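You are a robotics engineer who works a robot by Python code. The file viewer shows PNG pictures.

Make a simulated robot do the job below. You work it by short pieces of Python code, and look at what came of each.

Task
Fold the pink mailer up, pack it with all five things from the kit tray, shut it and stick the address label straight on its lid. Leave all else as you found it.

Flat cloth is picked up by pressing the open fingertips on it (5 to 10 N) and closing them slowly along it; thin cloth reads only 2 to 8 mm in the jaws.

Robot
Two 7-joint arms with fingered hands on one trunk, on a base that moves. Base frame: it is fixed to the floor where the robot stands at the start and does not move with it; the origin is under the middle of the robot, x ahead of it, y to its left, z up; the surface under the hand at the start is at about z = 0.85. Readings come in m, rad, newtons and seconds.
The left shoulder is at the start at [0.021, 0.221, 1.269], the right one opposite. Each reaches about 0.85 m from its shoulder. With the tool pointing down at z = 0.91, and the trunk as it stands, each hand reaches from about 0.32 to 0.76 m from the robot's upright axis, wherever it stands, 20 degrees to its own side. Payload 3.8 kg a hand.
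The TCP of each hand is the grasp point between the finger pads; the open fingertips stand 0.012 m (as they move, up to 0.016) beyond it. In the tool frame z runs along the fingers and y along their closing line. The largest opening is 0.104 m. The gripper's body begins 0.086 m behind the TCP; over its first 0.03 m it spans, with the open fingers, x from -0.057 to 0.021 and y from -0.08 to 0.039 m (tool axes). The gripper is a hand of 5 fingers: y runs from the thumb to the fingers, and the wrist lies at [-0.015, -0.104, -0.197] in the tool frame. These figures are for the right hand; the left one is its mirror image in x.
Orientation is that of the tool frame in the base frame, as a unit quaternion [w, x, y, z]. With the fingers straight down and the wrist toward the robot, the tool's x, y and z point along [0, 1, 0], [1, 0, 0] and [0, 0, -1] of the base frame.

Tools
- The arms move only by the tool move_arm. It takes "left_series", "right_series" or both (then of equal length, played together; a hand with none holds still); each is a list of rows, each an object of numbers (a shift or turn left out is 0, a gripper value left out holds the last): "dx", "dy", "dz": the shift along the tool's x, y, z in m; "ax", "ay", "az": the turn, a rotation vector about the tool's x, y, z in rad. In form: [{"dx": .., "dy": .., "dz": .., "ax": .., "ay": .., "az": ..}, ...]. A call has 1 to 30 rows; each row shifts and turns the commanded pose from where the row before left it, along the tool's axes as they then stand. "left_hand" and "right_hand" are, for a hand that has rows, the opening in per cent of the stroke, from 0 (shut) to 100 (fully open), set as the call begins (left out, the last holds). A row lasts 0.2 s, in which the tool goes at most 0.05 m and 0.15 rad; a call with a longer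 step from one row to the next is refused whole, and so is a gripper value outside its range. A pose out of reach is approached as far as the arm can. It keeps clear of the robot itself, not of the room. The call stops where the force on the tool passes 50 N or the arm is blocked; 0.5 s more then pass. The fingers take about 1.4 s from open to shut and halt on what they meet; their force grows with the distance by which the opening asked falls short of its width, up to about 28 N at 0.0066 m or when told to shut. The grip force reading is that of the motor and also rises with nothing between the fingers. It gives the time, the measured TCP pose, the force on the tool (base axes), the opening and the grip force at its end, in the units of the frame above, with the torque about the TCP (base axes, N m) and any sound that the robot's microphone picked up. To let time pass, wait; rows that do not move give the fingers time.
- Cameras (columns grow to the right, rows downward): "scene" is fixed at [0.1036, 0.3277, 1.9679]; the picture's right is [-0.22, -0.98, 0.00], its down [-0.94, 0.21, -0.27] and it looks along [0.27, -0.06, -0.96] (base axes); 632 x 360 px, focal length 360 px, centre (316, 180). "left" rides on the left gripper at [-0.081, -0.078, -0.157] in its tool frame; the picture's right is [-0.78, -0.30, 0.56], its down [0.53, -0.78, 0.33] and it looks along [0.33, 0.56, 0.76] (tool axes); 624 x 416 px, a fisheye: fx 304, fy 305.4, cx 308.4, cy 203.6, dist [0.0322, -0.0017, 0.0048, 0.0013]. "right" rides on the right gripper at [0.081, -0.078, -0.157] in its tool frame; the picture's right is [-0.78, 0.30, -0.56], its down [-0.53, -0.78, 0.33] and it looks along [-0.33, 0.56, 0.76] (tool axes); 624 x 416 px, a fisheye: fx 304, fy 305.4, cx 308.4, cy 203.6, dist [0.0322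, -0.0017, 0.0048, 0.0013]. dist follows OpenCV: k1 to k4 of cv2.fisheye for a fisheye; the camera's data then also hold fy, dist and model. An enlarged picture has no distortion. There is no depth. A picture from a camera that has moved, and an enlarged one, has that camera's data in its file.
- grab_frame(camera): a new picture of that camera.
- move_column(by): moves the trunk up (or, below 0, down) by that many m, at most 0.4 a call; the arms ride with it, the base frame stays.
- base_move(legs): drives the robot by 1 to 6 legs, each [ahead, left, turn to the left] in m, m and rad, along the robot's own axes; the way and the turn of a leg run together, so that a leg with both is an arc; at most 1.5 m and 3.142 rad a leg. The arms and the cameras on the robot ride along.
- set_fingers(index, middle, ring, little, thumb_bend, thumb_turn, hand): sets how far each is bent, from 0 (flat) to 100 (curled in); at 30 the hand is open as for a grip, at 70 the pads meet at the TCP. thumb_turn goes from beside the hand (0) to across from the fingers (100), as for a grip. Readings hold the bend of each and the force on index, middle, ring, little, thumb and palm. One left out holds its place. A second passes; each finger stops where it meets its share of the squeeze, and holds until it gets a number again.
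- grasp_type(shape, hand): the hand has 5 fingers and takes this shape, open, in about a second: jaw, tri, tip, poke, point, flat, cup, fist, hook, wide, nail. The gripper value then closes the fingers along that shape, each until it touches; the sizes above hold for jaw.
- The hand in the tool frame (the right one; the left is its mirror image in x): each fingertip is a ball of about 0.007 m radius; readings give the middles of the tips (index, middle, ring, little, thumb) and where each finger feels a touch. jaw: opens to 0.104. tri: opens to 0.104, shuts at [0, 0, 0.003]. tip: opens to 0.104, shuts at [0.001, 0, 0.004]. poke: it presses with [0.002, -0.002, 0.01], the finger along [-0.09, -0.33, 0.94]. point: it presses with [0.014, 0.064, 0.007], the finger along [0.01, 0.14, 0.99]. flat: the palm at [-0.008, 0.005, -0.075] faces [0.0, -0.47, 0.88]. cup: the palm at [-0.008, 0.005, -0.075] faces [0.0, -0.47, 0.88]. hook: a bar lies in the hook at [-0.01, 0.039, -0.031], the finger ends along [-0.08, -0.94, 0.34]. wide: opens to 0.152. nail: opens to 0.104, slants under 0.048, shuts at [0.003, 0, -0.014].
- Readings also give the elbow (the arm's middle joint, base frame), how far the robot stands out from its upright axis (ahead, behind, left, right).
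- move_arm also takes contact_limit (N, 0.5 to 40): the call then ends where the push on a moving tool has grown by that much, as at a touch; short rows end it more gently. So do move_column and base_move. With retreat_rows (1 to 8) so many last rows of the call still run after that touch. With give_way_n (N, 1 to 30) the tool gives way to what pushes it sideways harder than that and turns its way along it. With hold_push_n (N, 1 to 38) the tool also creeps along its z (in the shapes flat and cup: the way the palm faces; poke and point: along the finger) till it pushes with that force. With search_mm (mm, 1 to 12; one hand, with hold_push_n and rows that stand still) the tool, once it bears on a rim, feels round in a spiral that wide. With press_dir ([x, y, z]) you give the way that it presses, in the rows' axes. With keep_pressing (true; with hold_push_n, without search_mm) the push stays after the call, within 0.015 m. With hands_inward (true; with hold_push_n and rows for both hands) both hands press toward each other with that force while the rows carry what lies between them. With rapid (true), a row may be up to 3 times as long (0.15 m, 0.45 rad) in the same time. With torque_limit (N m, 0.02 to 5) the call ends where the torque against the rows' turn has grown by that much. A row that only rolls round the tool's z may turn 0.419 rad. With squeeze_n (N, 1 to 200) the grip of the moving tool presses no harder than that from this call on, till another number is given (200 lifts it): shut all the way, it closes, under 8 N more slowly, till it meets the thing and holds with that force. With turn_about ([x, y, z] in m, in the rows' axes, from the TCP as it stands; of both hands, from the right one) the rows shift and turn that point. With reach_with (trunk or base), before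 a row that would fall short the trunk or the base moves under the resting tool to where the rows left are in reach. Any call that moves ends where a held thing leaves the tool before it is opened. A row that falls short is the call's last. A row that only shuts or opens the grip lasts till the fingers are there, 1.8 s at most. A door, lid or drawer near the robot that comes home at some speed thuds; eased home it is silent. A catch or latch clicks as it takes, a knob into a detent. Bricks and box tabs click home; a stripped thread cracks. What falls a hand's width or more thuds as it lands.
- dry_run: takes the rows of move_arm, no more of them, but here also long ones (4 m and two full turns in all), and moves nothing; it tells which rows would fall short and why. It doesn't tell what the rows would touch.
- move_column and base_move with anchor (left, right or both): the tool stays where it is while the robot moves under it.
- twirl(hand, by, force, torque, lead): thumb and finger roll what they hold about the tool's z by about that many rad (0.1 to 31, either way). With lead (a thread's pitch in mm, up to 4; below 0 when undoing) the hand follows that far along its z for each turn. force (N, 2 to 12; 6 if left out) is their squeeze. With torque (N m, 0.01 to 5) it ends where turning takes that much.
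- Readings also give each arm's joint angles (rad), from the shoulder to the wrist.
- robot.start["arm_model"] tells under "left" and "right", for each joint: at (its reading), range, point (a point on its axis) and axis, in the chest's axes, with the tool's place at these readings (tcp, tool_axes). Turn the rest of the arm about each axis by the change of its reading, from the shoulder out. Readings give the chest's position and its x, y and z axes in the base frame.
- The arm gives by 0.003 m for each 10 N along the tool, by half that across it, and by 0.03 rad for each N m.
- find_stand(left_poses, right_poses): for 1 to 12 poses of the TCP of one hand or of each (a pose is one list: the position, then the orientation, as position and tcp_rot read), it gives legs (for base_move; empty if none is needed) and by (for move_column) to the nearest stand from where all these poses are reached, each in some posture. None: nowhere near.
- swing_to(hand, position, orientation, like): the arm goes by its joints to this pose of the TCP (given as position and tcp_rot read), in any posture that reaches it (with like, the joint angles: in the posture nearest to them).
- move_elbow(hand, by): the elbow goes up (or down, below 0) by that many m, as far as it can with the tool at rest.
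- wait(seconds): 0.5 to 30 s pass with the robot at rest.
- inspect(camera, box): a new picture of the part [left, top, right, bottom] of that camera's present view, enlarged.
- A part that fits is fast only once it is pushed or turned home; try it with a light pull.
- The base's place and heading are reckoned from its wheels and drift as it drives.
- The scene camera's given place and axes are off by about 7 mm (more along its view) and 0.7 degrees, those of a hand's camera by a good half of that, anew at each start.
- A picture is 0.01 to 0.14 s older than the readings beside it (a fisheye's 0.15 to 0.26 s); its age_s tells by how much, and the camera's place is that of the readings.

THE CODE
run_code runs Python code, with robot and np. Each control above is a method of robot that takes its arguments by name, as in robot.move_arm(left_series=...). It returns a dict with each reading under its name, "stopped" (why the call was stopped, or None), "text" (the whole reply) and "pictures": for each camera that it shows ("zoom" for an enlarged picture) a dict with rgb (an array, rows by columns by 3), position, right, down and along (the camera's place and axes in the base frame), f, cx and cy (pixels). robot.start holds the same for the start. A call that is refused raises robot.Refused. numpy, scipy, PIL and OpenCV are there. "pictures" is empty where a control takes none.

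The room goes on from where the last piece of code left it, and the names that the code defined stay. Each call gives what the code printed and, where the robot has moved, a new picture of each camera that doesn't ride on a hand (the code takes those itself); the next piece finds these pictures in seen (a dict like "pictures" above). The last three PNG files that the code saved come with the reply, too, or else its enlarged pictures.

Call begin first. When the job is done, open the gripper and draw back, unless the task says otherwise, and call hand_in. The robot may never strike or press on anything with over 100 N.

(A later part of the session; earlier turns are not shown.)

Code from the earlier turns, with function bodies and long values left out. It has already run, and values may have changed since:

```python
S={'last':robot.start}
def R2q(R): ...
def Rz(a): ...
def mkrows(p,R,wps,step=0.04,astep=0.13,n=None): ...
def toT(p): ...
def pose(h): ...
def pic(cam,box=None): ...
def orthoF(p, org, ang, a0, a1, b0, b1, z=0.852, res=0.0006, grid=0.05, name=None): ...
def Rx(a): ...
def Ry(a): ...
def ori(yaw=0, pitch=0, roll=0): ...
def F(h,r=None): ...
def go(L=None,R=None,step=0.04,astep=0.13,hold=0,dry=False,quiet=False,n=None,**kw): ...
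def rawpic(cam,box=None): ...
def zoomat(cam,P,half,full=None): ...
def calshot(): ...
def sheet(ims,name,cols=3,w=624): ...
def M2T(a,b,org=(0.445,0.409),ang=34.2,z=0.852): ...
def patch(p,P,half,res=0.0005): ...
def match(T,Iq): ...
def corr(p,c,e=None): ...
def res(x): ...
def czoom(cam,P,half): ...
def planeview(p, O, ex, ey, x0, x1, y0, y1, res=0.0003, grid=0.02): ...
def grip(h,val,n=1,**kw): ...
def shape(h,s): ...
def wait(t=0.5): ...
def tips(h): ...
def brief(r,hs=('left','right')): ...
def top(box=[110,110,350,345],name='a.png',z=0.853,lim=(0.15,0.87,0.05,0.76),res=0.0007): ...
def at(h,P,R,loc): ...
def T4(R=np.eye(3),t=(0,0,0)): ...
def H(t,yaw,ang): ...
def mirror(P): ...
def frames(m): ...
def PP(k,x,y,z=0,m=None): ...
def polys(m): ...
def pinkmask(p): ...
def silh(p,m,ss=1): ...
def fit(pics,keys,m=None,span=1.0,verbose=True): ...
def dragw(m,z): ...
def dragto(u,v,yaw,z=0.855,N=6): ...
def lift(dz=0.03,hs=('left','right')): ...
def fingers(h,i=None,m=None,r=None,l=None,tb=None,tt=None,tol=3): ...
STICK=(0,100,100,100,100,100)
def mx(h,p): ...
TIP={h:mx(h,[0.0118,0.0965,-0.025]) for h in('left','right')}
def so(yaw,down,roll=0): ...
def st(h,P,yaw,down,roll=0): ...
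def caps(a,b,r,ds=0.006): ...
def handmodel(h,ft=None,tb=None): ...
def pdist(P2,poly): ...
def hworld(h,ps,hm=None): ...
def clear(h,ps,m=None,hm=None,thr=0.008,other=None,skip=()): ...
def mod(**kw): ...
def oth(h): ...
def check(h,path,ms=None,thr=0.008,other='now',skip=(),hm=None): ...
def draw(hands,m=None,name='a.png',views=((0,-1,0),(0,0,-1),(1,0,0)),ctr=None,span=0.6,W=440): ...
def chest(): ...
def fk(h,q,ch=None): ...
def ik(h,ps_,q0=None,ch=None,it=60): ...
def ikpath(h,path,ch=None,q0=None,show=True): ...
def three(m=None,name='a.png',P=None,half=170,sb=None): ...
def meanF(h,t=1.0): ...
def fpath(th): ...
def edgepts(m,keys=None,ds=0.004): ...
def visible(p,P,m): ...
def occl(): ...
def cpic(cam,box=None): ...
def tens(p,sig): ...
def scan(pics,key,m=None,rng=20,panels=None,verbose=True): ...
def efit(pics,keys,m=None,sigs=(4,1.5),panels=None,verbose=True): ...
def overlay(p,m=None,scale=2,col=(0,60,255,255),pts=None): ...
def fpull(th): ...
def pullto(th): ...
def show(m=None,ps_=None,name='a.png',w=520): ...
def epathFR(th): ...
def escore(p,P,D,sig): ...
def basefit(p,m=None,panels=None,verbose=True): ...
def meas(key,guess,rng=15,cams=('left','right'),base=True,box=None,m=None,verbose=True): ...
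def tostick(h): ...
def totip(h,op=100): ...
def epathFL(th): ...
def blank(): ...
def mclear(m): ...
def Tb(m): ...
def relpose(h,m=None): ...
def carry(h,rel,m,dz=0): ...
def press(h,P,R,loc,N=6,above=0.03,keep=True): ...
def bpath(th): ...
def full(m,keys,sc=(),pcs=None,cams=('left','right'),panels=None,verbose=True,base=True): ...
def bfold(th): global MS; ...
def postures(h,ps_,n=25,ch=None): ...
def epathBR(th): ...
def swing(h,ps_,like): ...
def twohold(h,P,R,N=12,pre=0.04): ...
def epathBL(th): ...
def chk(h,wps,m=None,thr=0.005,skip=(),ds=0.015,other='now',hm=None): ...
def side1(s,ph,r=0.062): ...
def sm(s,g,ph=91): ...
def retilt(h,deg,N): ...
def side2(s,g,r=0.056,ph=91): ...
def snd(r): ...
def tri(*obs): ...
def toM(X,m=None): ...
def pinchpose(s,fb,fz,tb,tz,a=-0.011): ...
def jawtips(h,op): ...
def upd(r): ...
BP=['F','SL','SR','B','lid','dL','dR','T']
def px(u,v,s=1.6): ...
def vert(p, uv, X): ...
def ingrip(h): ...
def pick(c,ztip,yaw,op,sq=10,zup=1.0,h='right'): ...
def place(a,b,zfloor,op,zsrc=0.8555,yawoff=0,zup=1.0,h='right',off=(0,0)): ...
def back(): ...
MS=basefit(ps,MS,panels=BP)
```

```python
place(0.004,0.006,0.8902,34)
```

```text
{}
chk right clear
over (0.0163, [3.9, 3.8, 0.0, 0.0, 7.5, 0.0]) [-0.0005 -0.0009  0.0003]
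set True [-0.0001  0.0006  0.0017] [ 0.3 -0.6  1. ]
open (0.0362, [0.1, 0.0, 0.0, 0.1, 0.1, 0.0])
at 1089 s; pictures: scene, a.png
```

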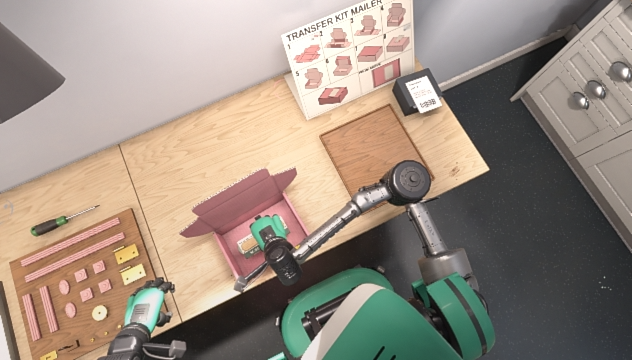

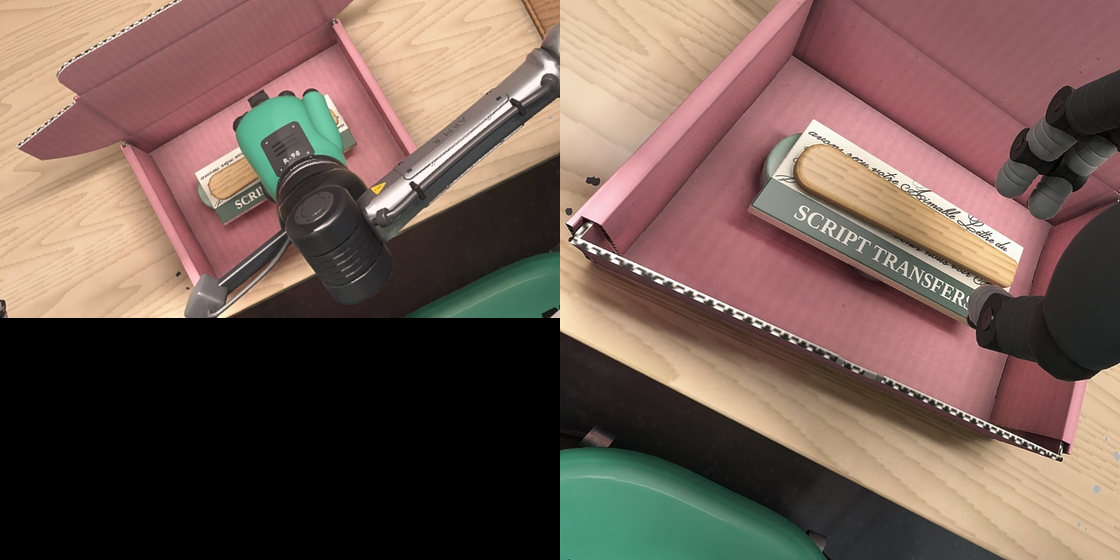

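```python
back(); go(R=st('right',(0.40,0.10,1.03),60,25),quiet=True); tostick('right')
grip('left',35)
MS=full(MS,['u','v','yaw','B','lid','F','T','dL','dR'],panels=BP)
def tuckpinch(b,m=None,r=0.015):
    T=frames(m or MS)['T']; P=(T@[r,b,0,1])[:3]; z=-T[:3,0]; y=-T[:3,2]
    return (P,np.c_[np.cross(y,z),y,z])
tp=tuckpinch(-0.025); print(tp[0],tp[1][:,2])
w=[(np.array([0.30,0.56,1.17]),ori(0)),(tp[0]-tp[1][:,2]*0.09+[-0.03,0,0.01],tp[1]),(tp[0]-tp[1][:,2]*0.08,tp[1]),tp]
chk('left',w); go(L=w,dry=True)
def dpath(s,th):
    sg=1 if s=='L' else -1; h='left' if s=='L' else 'right'
    return st(h,PP('d'+s,0.050,-sg*0.095,-0.0085,mod(**{'d'+s:th})),MS['yaw']-sg*np.interp(th,[-20,0,40,90,130],[96,100,95,72,52]),np.interp(th,[0,90],[15,30]))
ths=[-22,0,20,40,60,80,100,115,126]
path=[dpath('R',t) for t in ths]; pre=[(path[0][0]+[0,-0.06,0.01],path[0][1])]
chk('right',pre+path[:1]); check('right',path,[mod(dR=max(t,0)) for t in ths],skip=('I3',),other=hworld('left',tp,handmodel('left',jawtips('left',0))))
go(R=pre+path,dry=True); show()
```

```text
chk right clear
right [0.0117, 0.0997, -0.028] [0.0118, 0.0305, -0.0231]
efit {'u': 0.3631, 'v': 0.379, 'yaw': 6.2, 'B': 86.9, 'lid': -1.6, 'F': 86.4, 'T': 2.3, 'dL': 1.2, 'dR': 1.6} score 680/1916
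[0.4584 0.3642 1.0895] [-0.044  -0.0048 -0.999 ]
chk left clear
DRY every row is in reach
chk right clear
  1 {'dR:I2': 2}
  2 {'dR:I2': 6}
DRY every row is in reach
at 1103 s; pictures: scene, a.png
```

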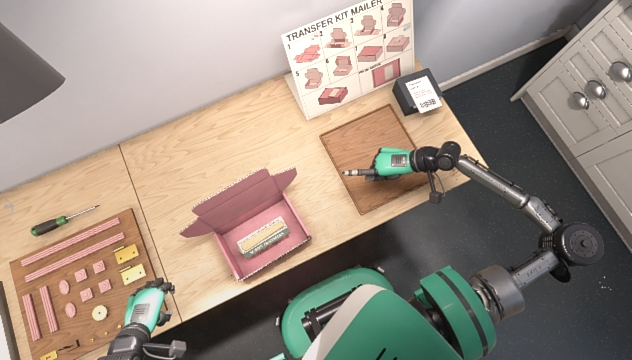

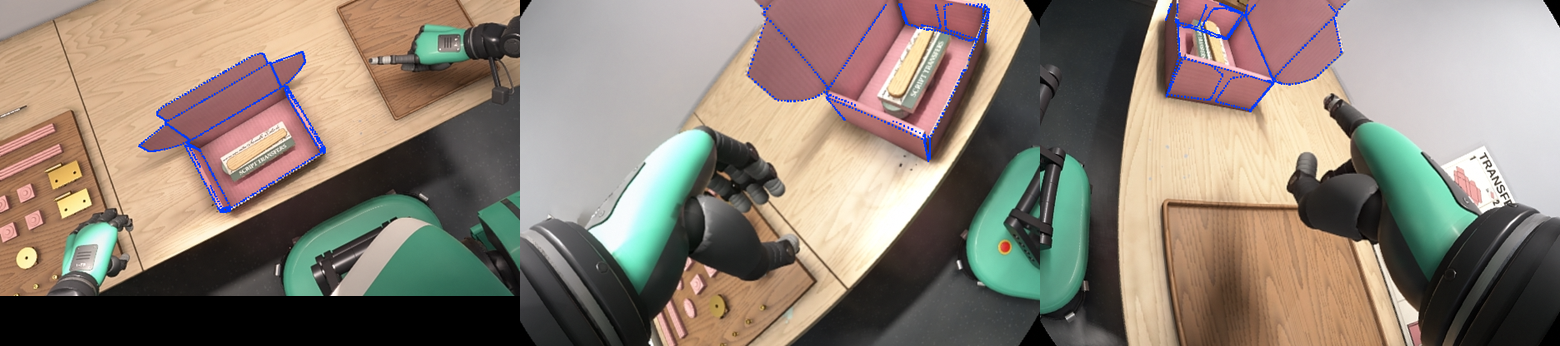

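```python
Rb=Rz(-4)
w=[w[0]]+[(p,Rb@R) for p,R in w[1:]]
go(L=w[:3],step=0.035,quiet=True); go(L=w[3:],step=0.012,quiet=True); wait(); print(S['last']['left_finger forces'])
grip('left',0,squeeze_n=22); r=wait(0.8); brief(r,['left'])
r=upd(robot.move_arm(left_series=[{'dx':0}]*8,hold_push_n=6,keep_pressing=True)); brief(r,['left'])
MS=full(MS,['u','v','yaw','B','lid','T'],panels=BP); show()
```

```text
[0.1, 0.0, 0.0, 0.0, 0.0, 0.1]
t=1111.5  L p=[0.4583 0.3634 1.0873] F=[0.4 0.9 0.1] gap=0.0000 ff=[12.1, 3.4, 3.8, 0.3, 19.1, 0.0] |  {'left_mean force': [0.0, 0.36, -0.03], 'left_touch': [[-0.006, -0.0003, 0.0046], [0.0103, -0.0012, 0.0017], [0.0264, -0.0015, -0.0001], None, [-0.0005, -0.0032, 0.0021]], 'right_mean force': [0.34, -0.01, 0.11]}
t=1113.2  L p=[0.4587 0.3646 1.0869] F=[1.  1.  5.6] gap=0.0000 ff=[12.2, 3.4, 4.7, 0.2, 20.3, 0.1] |  {'left_mean force': [0.3, 1.23, 5.29], 'left_still pressing with': 6, 'left_touch': [[-0.0058, 0.0, 0.0037], [0.0104, -0.0001, 0.0034], [0.0276, -0.002, 0.0], None, [-0.0004, -0.0031, 0.0021]], 'right_mean force': [-0.11, 0.17, 0.05]}
efit {'u': 0.3631, 'v': 0.3786, 'yaw': 6.4, 'B': 87.1, 'lid': -0.2, 'T': 1.1} score 585/1644
at 1113 s; pictures: scene, a.png
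```

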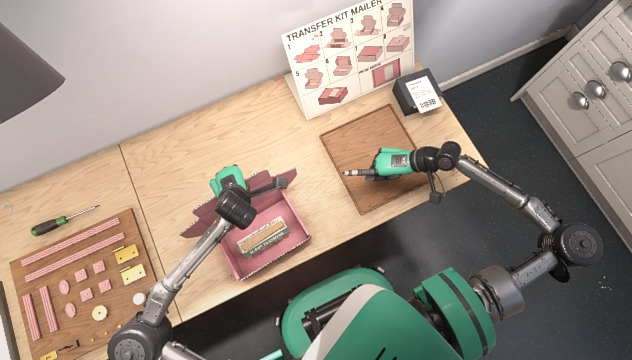

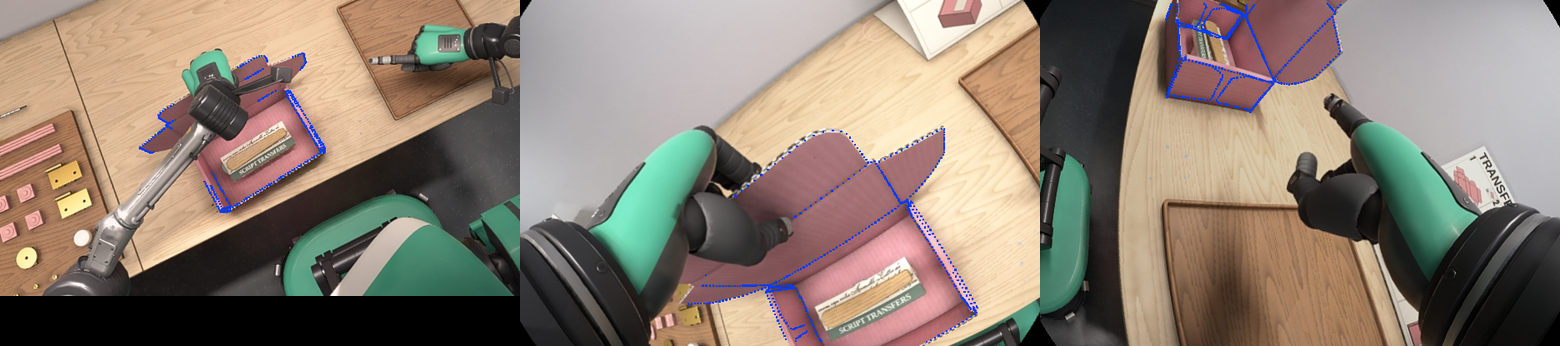

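```python
import inspect as _i, time
print(MS)
for h in ('left','right'):
    try:
        print(h, pose(h))
    except Exception as e:
        print('err',e)
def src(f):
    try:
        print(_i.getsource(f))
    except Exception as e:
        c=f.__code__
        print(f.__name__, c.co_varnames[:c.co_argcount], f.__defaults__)
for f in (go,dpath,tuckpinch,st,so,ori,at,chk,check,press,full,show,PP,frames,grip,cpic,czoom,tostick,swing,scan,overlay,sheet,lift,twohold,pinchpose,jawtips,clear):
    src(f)
print(len(pre),len(path))
```

```text
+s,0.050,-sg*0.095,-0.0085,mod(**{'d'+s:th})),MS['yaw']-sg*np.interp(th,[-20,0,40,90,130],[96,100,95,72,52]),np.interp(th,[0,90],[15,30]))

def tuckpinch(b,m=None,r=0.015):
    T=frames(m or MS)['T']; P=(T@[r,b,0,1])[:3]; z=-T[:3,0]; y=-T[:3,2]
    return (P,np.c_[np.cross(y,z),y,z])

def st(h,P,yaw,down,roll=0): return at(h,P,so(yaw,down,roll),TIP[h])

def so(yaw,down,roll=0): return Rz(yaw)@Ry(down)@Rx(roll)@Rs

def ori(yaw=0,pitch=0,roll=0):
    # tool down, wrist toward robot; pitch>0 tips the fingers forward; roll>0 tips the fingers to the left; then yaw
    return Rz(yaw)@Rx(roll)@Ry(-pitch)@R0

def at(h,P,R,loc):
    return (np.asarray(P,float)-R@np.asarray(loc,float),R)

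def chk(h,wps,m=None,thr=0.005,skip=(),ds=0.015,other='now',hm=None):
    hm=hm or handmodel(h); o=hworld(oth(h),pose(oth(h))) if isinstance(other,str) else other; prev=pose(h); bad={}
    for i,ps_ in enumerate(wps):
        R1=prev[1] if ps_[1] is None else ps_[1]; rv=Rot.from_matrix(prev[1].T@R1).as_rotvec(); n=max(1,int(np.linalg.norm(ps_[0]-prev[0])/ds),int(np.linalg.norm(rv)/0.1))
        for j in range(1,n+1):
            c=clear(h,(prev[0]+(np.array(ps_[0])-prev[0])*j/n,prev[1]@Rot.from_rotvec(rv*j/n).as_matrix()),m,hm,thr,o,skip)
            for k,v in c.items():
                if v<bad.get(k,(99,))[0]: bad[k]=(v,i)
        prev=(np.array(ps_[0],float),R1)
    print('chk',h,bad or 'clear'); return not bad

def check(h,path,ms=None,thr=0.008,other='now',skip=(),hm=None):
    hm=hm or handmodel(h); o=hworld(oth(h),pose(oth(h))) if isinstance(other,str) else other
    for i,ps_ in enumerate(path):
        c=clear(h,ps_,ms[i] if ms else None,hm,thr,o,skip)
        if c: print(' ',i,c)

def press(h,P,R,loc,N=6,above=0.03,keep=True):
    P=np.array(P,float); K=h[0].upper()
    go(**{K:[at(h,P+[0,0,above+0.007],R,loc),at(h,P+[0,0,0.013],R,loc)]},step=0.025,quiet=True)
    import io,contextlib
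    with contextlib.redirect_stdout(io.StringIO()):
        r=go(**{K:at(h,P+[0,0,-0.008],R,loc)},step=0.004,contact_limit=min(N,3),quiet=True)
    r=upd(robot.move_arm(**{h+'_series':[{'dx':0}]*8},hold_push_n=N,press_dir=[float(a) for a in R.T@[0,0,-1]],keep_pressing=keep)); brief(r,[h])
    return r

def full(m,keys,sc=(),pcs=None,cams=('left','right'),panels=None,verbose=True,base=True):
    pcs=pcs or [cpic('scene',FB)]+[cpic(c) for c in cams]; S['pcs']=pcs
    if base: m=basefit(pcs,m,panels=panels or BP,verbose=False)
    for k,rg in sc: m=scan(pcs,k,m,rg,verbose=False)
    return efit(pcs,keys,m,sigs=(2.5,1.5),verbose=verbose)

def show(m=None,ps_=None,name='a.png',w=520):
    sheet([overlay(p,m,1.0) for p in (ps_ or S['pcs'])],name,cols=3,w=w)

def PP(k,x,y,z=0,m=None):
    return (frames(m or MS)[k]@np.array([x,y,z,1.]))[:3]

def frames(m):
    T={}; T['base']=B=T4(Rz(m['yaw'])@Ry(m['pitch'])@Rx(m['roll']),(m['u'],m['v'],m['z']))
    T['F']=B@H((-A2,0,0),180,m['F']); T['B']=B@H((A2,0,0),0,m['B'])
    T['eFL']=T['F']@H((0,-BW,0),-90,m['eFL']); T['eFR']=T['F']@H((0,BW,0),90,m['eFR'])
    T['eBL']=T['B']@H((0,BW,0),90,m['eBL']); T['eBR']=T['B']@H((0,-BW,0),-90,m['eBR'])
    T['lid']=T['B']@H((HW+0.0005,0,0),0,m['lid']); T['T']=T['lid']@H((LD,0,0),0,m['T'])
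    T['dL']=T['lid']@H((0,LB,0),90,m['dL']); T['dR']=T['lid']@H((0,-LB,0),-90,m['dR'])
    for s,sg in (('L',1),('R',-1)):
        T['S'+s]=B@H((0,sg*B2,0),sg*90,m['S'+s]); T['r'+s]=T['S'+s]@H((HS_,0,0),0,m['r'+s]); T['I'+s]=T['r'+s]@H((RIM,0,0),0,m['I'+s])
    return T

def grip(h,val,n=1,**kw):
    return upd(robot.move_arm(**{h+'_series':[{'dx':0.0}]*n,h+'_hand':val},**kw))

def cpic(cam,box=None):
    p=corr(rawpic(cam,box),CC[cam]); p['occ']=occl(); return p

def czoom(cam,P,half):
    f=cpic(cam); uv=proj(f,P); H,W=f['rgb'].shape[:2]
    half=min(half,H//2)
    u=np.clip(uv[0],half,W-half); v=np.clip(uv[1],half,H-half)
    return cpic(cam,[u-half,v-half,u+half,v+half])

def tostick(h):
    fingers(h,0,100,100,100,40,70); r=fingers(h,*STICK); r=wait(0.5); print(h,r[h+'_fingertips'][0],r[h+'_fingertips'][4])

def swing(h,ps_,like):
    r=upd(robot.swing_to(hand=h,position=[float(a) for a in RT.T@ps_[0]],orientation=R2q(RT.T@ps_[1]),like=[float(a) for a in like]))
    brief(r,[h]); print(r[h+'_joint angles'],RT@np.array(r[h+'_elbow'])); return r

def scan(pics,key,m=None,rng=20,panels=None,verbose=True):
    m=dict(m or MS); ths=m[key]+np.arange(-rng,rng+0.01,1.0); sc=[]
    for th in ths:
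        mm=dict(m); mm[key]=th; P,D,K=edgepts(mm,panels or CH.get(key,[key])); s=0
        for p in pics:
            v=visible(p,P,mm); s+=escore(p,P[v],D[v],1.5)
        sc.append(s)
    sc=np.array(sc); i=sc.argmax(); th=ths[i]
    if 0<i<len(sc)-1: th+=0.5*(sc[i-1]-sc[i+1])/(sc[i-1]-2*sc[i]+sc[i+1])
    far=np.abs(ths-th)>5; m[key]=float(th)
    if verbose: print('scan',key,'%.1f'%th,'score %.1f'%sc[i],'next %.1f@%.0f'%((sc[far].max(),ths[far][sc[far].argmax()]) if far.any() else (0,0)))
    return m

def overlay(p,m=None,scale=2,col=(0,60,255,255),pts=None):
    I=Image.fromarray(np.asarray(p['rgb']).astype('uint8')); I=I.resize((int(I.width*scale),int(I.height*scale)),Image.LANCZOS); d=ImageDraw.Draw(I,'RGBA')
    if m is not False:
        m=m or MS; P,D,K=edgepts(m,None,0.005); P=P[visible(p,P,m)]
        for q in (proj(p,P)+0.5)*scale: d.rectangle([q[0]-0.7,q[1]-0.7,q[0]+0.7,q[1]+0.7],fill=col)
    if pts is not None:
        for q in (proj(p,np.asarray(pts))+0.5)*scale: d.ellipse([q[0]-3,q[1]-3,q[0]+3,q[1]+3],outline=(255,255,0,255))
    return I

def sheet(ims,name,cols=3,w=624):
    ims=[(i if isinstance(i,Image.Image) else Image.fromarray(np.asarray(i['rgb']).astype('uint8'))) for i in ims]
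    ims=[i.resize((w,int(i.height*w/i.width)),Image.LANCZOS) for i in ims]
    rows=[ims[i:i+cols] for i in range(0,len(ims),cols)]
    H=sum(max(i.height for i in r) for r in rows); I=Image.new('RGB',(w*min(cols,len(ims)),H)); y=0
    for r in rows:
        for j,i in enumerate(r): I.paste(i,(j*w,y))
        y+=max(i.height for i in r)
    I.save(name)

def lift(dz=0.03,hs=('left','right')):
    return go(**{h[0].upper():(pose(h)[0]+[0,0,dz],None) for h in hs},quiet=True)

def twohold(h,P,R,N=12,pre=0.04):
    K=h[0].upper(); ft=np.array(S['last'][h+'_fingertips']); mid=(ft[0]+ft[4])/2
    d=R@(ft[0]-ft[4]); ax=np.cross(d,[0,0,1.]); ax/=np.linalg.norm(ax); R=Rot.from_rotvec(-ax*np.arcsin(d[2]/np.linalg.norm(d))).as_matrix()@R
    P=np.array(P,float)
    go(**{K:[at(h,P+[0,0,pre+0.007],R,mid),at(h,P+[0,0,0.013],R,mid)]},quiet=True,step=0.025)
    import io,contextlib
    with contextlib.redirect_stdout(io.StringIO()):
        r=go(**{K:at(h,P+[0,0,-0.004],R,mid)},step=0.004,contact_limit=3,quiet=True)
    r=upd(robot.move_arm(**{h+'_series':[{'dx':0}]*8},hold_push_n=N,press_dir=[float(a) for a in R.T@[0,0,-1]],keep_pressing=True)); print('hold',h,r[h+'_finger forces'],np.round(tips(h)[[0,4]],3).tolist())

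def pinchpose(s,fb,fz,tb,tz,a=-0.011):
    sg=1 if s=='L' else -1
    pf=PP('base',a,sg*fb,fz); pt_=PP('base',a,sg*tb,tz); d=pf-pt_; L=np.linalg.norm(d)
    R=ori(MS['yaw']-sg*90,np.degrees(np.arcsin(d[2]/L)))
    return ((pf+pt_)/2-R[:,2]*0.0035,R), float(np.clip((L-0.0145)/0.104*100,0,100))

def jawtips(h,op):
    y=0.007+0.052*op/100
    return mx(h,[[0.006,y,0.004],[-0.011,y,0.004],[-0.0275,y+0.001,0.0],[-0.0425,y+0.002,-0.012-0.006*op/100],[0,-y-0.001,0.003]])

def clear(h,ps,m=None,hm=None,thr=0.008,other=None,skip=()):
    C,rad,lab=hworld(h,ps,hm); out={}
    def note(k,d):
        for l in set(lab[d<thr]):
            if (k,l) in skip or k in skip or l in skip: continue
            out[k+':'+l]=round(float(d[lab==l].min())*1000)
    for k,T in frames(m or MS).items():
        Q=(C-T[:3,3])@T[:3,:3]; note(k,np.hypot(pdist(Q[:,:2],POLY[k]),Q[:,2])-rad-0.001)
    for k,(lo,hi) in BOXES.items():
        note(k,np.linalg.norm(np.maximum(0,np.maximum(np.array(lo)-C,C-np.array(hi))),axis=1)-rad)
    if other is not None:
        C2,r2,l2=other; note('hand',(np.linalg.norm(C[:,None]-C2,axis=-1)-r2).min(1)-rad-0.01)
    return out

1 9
at 1113 s; pictures: none, as the robot has not moved
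```

```python
print({k:round(v,4) for k,v in MS.items()})
for h in ('left','right'):
    print(h, pose(h))
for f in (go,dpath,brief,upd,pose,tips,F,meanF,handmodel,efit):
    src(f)
print(pre, STICK, TIP)
pcs=[cpic('scene'),cpic('left'),cpic('right')]
sheet([overlay(p,MS,1.0) for p in pcs],'a.png',cols=2,w=780)
```

```text
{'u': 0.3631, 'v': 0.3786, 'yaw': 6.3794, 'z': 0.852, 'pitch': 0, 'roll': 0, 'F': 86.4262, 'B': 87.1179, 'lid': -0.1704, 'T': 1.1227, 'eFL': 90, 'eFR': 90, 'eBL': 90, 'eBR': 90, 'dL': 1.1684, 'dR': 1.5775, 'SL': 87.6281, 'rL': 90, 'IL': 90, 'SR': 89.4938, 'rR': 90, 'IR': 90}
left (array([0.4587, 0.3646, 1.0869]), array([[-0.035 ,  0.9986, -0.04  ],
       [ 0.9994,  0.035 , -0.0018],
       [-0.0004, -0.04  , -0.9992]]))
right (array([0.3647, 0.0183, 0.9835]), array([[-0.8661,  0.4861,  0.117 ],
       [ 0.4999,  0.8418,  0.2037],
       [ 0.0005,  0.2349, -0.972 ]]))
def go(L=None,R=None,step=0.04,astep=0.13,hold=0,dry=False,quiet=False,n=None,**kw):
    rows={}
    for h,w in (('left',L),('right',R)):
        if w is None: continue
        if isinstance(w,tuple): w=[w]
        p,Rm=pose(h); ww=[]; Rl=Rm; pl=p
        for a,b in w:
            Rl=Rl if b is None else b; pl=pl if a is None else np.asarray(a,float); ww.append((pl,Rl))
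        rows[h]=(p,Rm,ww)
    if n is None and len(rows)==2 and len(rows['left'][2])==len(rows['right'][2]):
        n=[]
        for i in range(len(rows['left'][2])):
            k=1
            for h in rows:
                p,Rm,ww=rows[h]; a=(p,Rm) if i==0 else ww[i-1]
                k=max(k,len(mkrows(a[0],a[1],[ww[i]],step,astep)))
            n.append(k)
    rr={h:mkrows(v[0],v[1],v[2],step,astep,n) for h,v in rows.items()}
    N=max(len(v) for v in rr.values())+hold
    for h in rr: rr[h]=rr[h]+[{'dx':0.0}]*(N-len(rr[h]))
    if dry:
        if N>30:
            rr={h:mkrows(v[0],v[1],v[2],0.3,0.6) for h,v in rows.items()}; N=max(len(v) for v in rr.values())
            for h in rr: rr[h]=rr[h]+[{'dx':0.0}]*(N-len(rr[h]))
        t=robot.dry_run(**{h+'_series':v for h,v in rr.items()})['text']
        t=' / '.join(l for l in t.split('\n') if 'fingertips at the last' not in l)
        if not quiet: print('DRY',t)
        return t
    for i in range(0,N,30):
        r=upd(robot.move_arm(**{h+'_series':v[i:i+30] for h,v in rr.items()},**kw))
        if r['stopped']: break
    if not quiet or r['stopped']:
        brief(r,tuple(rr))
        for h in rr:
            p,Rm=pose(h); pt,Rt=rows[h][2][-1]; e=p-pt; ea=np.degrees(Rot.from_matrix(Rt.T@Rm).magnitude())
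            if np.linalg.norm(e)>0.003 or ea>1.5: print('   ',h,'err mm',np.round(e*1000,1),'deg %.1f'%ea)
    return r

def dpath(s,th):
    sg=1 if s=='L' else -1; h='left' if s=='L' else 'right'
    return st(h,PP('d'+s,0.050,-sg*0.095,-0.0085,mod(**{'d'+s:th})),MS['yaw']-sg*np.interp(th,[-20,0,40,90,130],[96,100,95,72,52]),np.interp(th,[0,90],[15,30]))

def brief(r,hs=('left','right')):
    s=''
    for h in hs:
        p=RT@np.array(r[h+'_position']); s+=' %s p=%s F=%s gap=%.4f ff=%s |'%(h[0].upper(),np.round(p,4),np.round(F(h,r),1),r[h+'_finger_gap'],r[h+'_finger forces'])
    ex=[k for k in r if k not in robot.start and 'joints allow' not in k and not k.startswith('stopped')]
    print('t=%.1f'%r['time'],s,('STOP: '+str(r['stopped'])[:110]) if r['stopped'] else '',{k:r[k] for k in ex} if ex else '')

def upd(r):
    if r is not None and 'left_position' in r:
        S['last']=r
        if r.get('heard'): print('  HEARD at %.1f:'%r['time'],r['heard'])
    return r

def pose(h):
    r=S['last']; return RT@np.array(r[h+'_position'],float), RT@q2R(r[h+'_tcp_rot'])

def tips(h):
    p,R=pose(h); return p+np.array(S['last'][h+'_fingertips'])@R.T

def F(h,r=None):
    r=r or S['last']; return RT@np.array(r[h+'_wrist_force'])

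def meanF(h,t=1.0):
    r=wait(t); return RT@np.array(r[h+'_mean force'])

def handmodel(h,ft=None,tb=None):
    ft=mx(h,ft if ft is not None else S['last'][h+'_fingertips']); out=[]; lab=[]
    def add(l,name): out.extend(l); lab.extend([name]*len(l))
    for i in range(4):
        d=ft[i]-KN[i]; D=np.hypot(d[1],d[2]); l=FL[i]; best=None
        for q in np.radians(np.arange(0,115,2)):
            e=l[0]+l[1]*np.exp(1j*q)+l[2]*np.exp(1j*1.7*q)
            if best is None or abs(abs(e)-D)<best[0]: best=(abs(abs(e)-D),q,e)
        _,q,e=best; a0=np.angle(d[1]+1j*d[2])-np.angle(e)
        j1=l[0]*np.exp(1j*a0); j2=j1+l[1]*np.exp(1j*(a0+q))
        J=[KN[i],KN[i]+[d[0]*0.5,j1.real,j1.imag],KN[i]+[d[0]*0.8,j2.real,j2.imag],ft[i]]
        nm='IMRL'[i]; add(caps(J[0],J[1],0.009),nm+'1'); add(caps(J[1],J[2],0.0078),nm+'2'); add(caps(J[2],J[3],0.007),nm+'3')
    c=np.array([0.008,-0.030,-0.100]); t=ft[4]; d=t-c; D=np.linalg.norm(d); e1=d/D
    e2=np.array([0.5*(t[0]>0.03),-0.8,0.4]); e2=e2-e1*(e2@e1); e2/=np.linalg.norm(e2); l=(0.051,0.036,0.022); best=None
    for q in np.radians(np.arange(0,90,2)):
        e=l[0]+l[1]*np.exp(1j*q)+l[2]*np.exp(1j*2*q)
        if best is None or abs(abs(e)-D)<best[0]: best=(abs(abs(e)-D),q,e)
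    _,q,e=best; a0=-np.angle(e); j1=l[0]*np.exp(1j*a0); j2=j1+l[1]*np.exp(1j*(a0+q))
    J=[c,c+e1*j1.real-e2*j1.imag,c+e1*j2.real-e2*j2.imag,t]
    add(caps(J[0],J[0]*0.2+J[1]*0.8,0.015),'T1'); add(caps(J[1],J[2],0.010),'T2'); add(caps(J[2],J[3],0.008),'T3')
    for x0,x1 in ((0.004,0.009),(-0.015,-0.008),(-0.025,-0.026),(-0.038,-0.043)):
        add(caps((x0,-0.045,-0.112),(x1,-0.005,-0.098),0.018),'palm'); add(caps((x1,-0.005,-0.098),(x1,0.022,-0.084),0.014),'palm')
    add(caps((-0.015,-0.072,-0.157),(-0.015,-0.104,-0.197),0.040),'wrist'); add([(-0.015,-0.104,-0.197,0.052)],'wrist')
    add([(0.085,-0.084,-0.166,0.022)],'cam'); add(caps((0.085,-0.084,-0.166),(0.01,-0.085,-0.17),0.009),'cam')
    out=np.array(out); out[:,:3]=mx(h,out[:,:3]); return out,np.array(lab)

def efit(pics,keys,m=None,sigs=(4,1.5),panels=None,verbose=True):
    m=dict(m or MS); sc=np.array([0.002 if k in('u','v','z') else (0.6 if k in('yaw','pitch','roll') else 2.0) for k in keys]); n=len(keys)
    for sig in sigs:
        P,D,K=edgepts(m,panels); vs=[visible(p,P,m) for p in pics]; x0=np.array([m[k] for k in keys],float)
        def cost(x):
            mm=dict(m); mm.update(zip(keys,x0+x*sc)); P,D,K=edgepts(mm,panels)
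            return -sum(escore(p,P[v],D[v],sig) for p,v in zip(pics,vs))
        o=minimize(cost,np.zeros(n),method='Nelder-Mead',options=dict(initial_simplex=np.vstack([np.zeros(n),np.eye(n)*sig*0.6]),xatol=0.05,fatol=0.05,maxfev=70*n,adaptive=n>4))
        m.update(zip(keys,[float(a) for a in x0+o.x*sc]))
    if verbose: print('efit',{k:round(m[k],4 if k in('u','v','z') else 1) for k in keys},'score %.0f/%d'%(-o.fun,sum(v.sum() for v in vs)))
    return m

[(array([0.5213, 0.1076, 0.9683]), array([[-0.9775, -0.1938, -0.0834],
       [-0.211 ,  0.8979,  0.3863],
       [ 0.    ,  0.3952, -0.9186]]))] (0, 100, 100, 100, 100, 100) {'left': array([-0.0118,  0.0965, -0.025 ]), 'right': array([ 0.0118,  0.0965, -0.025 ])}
at 1113 s; pictures: a.png
```

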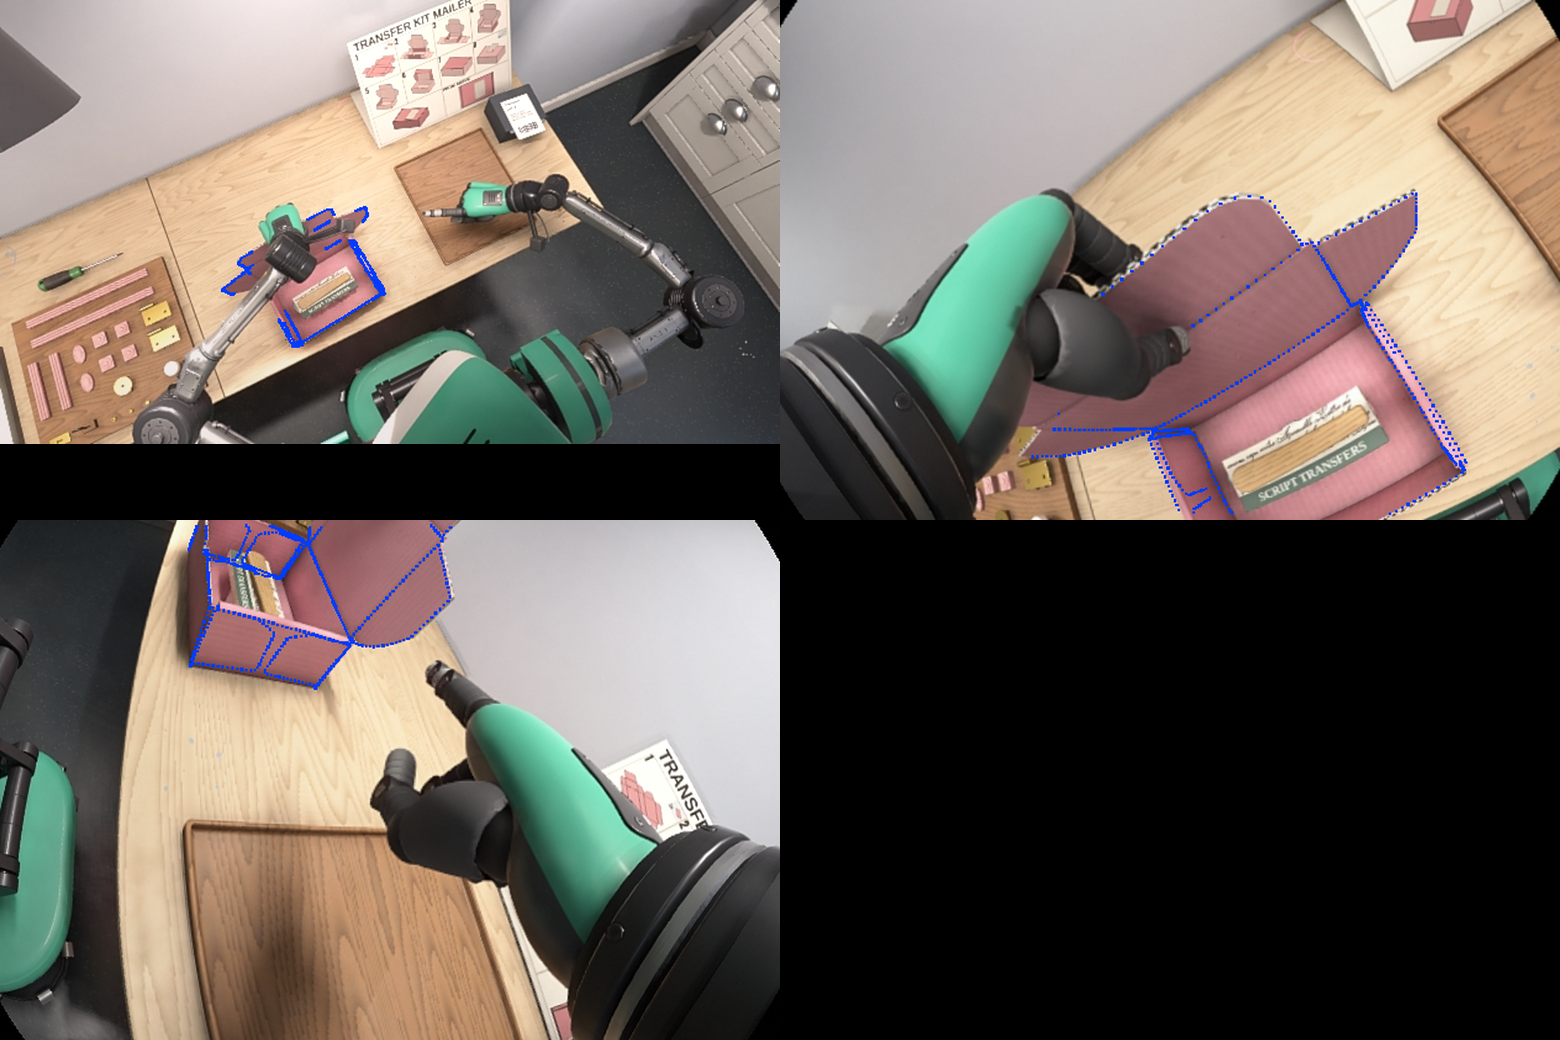

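```python
ths=[-22,0,20,40,60,80,100,115,126]
path=[dpath('R',t) for t in ths]
p0,R0_=path[0]
pre=[(p0+Rz(MS['yaw'])@np.array([0.0,-0.06,0.0]),R0_)]
print(pre[0][0],path[0][0])
chk('right',pre+path[:1])
check('right',path,[mod(dR=max(t,1.5)) for t in ths],thr=0.004)
go(R=pre+path,dry=True)
r=go(R=pre+path[:1],step=0.03)
for t,ps_ in zip(ths[1:5],path[1:5]):
    r=go(R=ps_,step=0.008,astep=0.08,quiet=True); print(t,end=' '); brief(r)
MS2=full(mod(dR=56),['u','v','yaw','B','lid','dR'],sc=[('dR',20)])
show(MS2)
```

```text
[0.5256 0.1077 0.9593] [0.5189 0.1674 0.9593]
chk right clear
  1 {'dR:I3': 1, 'dR:I2': 3}
  2 {'dR:I3': -1}
  3 {'dR:I3': -2}
  4 {'dR:I3': -2}
  5 {'dR:I3': -3}
  6 {'dR:I3': -3}
  7 {'dR:I3': -3}
  8 {'dR:I3': -3}
DRY every row is in reach
t=1115.5  R p=[0.5195 0.1647 0.961 ] F=[0.2 0.1 0.7] gap=0.0538 ff=[0.1, 0.1, 0.0, 0.1, 0.0, 0.0] |  {'left_still pressing with': 6, 'left_touch': [[-0.0051, 0.0004, 0.0037], [0.0104, -0.0013, 0.0033], [0.0276, -0.0021, -0.0004], None, [0.0002, -0.0034, 0.0022]]}
    right err mm [ 0.7 -2.6  1.7] deg 0.3
0 t=1116.3  L p=[0.4587 0.3644 1.0867] F=[1.  0.7 6.5] gap=0.0000 ff=[13.1, 2.0, 6.1, 0.1, 21.4, 0.0] | R p=[0.5063 0.1619 0.9575] F=[1.6 0.  0.3] gap=0.0538 ff=[0.3, 0.0, 0.0, 0.1, 0.1, 0.0] |  {'left_still pressing with': 6, 'left_touch': [[-0.0039, -0.0003, 0.0031], [0.01, -0.0009, 0.0029], [0.0283, -0.0025, -0.0003], None, [0.0001, -0.004, 0.0023]], 'right_touch': [[0.0177, 0.1016, -0.0282], None, None, None, None]}
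20 t=1117.4  L p=[0.4584 0.3646 1.0866] F=[-1.7  1.3  6.4] gap=0.0000 ff=[13.9, 1.1, 5.4, 0.2, 22.0, 0.1] | R p=[0.4868 0.1552 0.9654] F=[ 2.8 -0.6 -1. ] gap=0.0480 ff=[2.8, 0.0, 0.0, 0.1, 0.1, 0.1] |  {'left_still pressing with': 6, 'left_touch': [[-0.0058, 0.0007, 0.0039], [0.0097, -0.0024, 0.0023], [0.0265, -0.0036, -0.0003], None, [0.0008, -0.0046, 0.0026]], 'right_touch': [[0.0137, 0.1026, -0.021], None, None, None, None]}
40 t=1118.5  L p=[0.4574 0.3632 1.088 ] F=[-2.  -0.2  6.2] gap=0.0000 ff=[12.3, 1.1, 6.0, 0.8, 22.4, 0.0] | R p=[0.4676 0.1532 0.9725] F=[ 3.2 -1.3  0.4] gap=0.0473 ff=[2.7, 0.0, 0.1, 0.1, 0.0, 0.0] |  {'left_still pressing with': 6, 'left_touch': [[-0.0061, -0.0009, 0.0043], [0.01, -0.0023, 0.0025], [0.0266, -0.0024, -0.0004], [0.0416, -0.0029, -0.0122], [-0.0006, -0.0039, 0.0029]], 'right_touch': [[0.0148, 0.1007, -0.0209], None, None, None, None]}
60 t=1119.9  L p=[0.4577 0.3633 1.088 ] F=[-1.4 -0.1  4.8] gap=0.0000 ff=[12.0, 1.1, 6.0, 1.8, 22.0, 0.1] | R p=[0.4383 0.1583 0.9786] F=[ 1.5 -1.3  0. ] gap=0.0485 ff=[1.9, 0.0, 0.0, 0.0, 0.0, 0.1] |  {'left_still pressing with': 6, 'left_touch': [[-0.0061, -0.0006, 0.0045], [0.0098, -0.0022, 0.0028], [0.0274, -0.002, 0.0], [0.0431, -0.0031, -0.013], [0.001, -0.0043, 0.0032]], 'right_touch': [[0.0154, 0.1015, -0.0218], None, None, None, None]}
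efit {'u': 0.3592, 'v': 0.3798, 'yaw': 4.7, 'B': 86.1, 'lid': -0.2, 'dR': 61.2} score 660/1825
at 1120 s; pictures: scene, a.png
```

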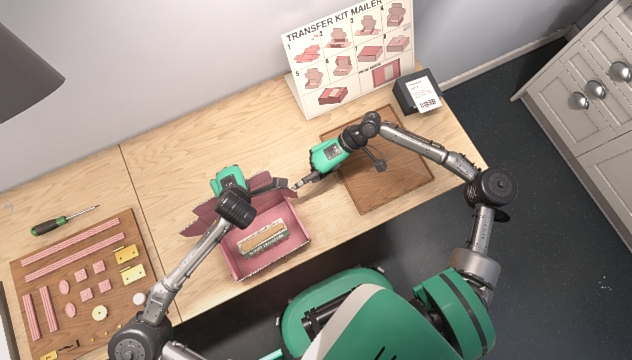

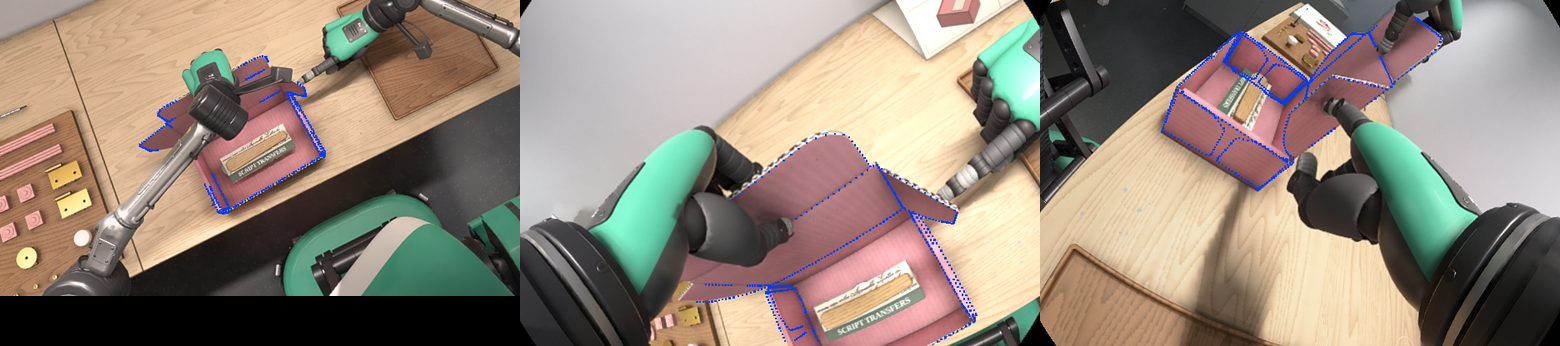

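```python
MS.update(MS2)
for t in (75,90,102):
    r=go(R=dpath('R',t),step=0.008,astep=0.08,quiet=True); print(t,end=' '); brief(r,['right'])
MS2=full(mod(dR=98),['u','v','yaw','B','lid','dR'],sc=[('dR',20)])
show(MS2)
```

```text
75 t=1121.2  R p=[0.4128 0.165  0.9818] F=[ 0.8 -2.1  0. ] gap=0.0485 ff=[2.0, 0.1, 0.0, 0.0, 0.0, 0.0] |  {'left_still pressing with': 6, 'left_touch': [[-0.0063, -0.0011, 0.004], [0.01, -0.0013, 0.0025], [0.0266, -0.0028, -0.0002], [0.0425, -0.0029, -0.0126], [0.0, -0.0043, 0.0025]], 'right_touch': [[0.0147, 0.1012, -0.0228], None, None, None, None]}
90 t=1122.3  R p=[0.3944 0.1751 0.9859] F=[-0.2 -1.5 -0.1] gap=0.0474 ff=[1.5, 0.0, 0.0, 0.1, 0.0, 0.0] |  {'left_still pressing with': 6, 'left_touch': [[-0.006, -0.0008, 0.0048], [0.0102, -0.0022, 0.0023], [0.0266, -0.0016, 0.0005], [0.0424, -0.0037, -0.0129], [-0.0005, -0.0037, 0.003]], 'right_touch': [[0.0141, 0.1019, -0.0211], None, None, None, None]}
102 t=1123.2  R p=[0.3881 0.1889 0.9877] F=[-0.5 -2.2 -0.4] gap=0.0466 ff=[1.5, 0.0, 0.0, 0.1, 0.1, 0.0] |  {'left_still pressing with': 6, 'left_touch': [[-0.0066, -0.0002, 0.0034], [0.0095, -0.0018, 0.0028], [0.0282, -0.0024, -0.0002], [0.0418, -0.003, -0.0129], [-0.0003, -0.0046, 0.0029]], 'right_touch': [[0.0153, 0.1011, -0.0206], None, None, None, None]}
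efit {'u': 0.3598, 'v': 0.3814, 'yaw': 4.1, 'B': 86.8, 'lid': -1.1, 'dR': 101.3} score 574/1633
at 1123 s; pictures: scene, a.png
```

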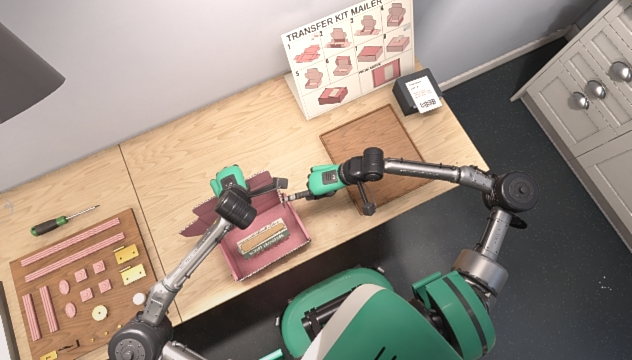

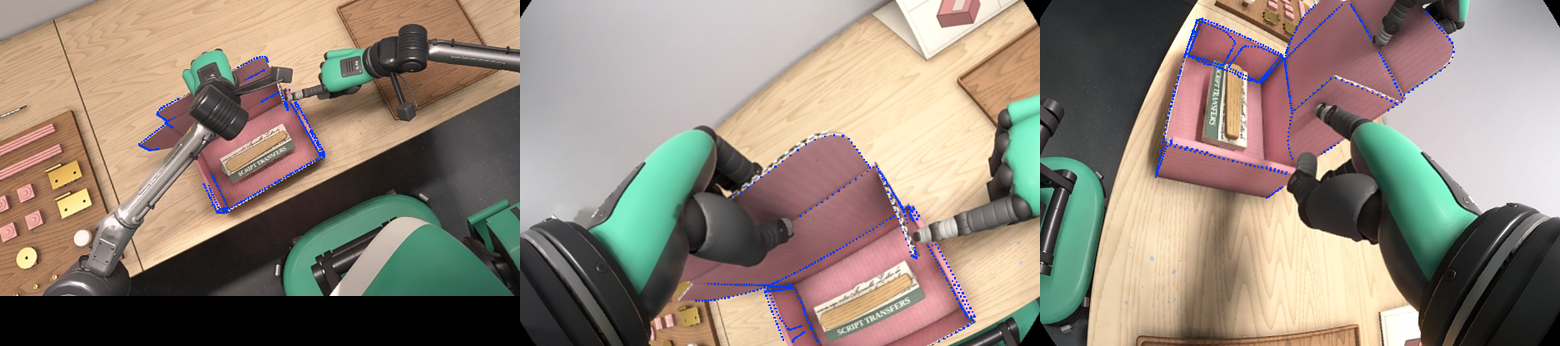

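```python
MS.update(MS2)
for t in (112,121):
    r=go(R=dpath('R',t),step=0.008,astep=0.08,quiet=True)
print(F('right'))
MS2=full(mod(dR=119),['u','v','yaw','B','lid','dR'],sc=[('dR',15)])
MS.update(MS2)
r=go(R=[dpath('R',t) for t in (110,95,80,68)],step=0.008,astep=0.08,quiet=True); print(F('right'),r['right_finger forces'])
MS2=full(mod(dR=86),['u','v','yaw','B','lid','dR'],sc=[('dR',20)])
show(MS2)
```

```text
[-0.3641 -3.3042  0.5   ]
efit {'u': 0.3599, 'v': 0.381, 'yaw': 4.2, 'B': 87.0, 'lid': -1.3, 'dR': 123.5} score 555/1573
[-0.1779  0.5553 -0.8   ] [0.1, 0.0, 0.0, 0.1, 0.0, 0.0]
efit {'u': 0.3588, 'v': 0.3793, 'yaw': 4.8, 'B': 86.3, 'lid': -0.4, 'dR': 82.5} score 645/1768
at 1128 s; pictures: scene, a.png
```

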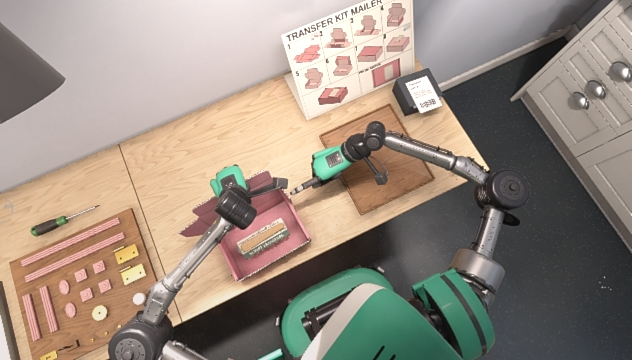

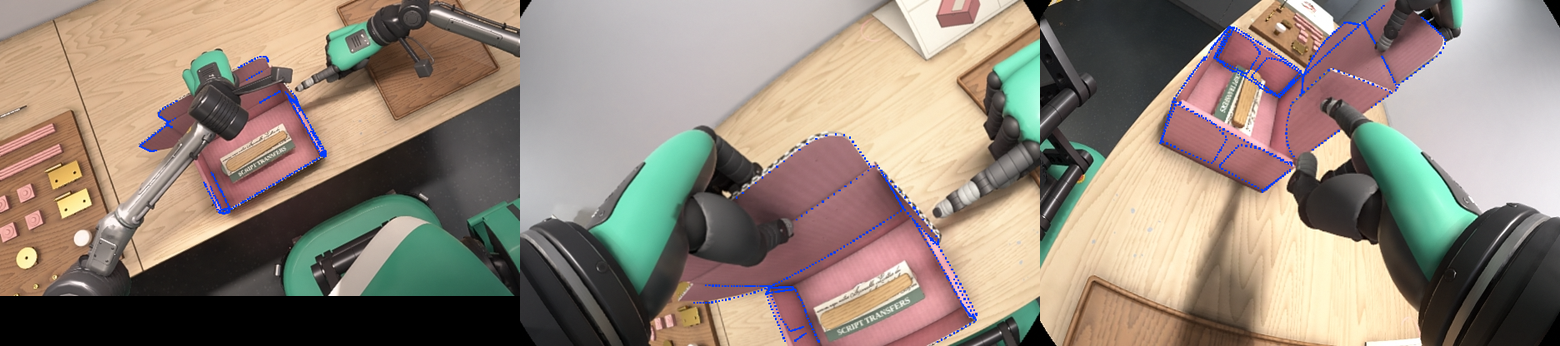

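```python
MS.update(MS2)
ths=[85,100,115,124,131]
check('right',[dpath('R',t) for t in ths],[mod(dR=t) for t in ths],thr=0.004)
go(R=[dpath('R',t) for t in ths],dry=True)
r=go(R=[dpath('R',t) for t in ths],step=0.008,astep=0.08,quiet=True)
print(F('right'))
MS2=full(mod(dR=131),['u','v','yaw','B','lid','dR'],sc=[('dR',15)])
r=go(R=[dpath('R',t) for t in (120,105,90,72)],step=0.008,astep=0.08,quiet=True); print(F('right'),r['right_finger forces'])
MS2=full(mod(dR=90),['u','v','yaw','B','lid','dR'],sc=[('dR',20)])
show(MS2)
```

```text
0 {'dR:I3': 1}
  1 {'dR:I3': 1}
  2 {'dR:I3': 1}
  3 {'dR:I3': 1}
  4 {'dR:I3': 1}
DRY every row is in reach
[ 0.0012 -1.7464  0.7   ]
efit {'u': 0.3602, 'v': 0.3811, 'yaw': 4.3, 'B': 86.7, 'lid': -0.8, 'dR': 130.9} score 526/1554
[-0.1947  0.0457  0.2   ] [0.0, 0.0, 0.0, 0.0, 0.1, 0.0]
efit {'u': 0.3597, 'v': 0.3795, 'yaw': 5.0, 'B': 85.9, 'lid': 0.5, 'dR': 89.7} score 656/1785
at 1133 s; pictures: scene, a.png
```

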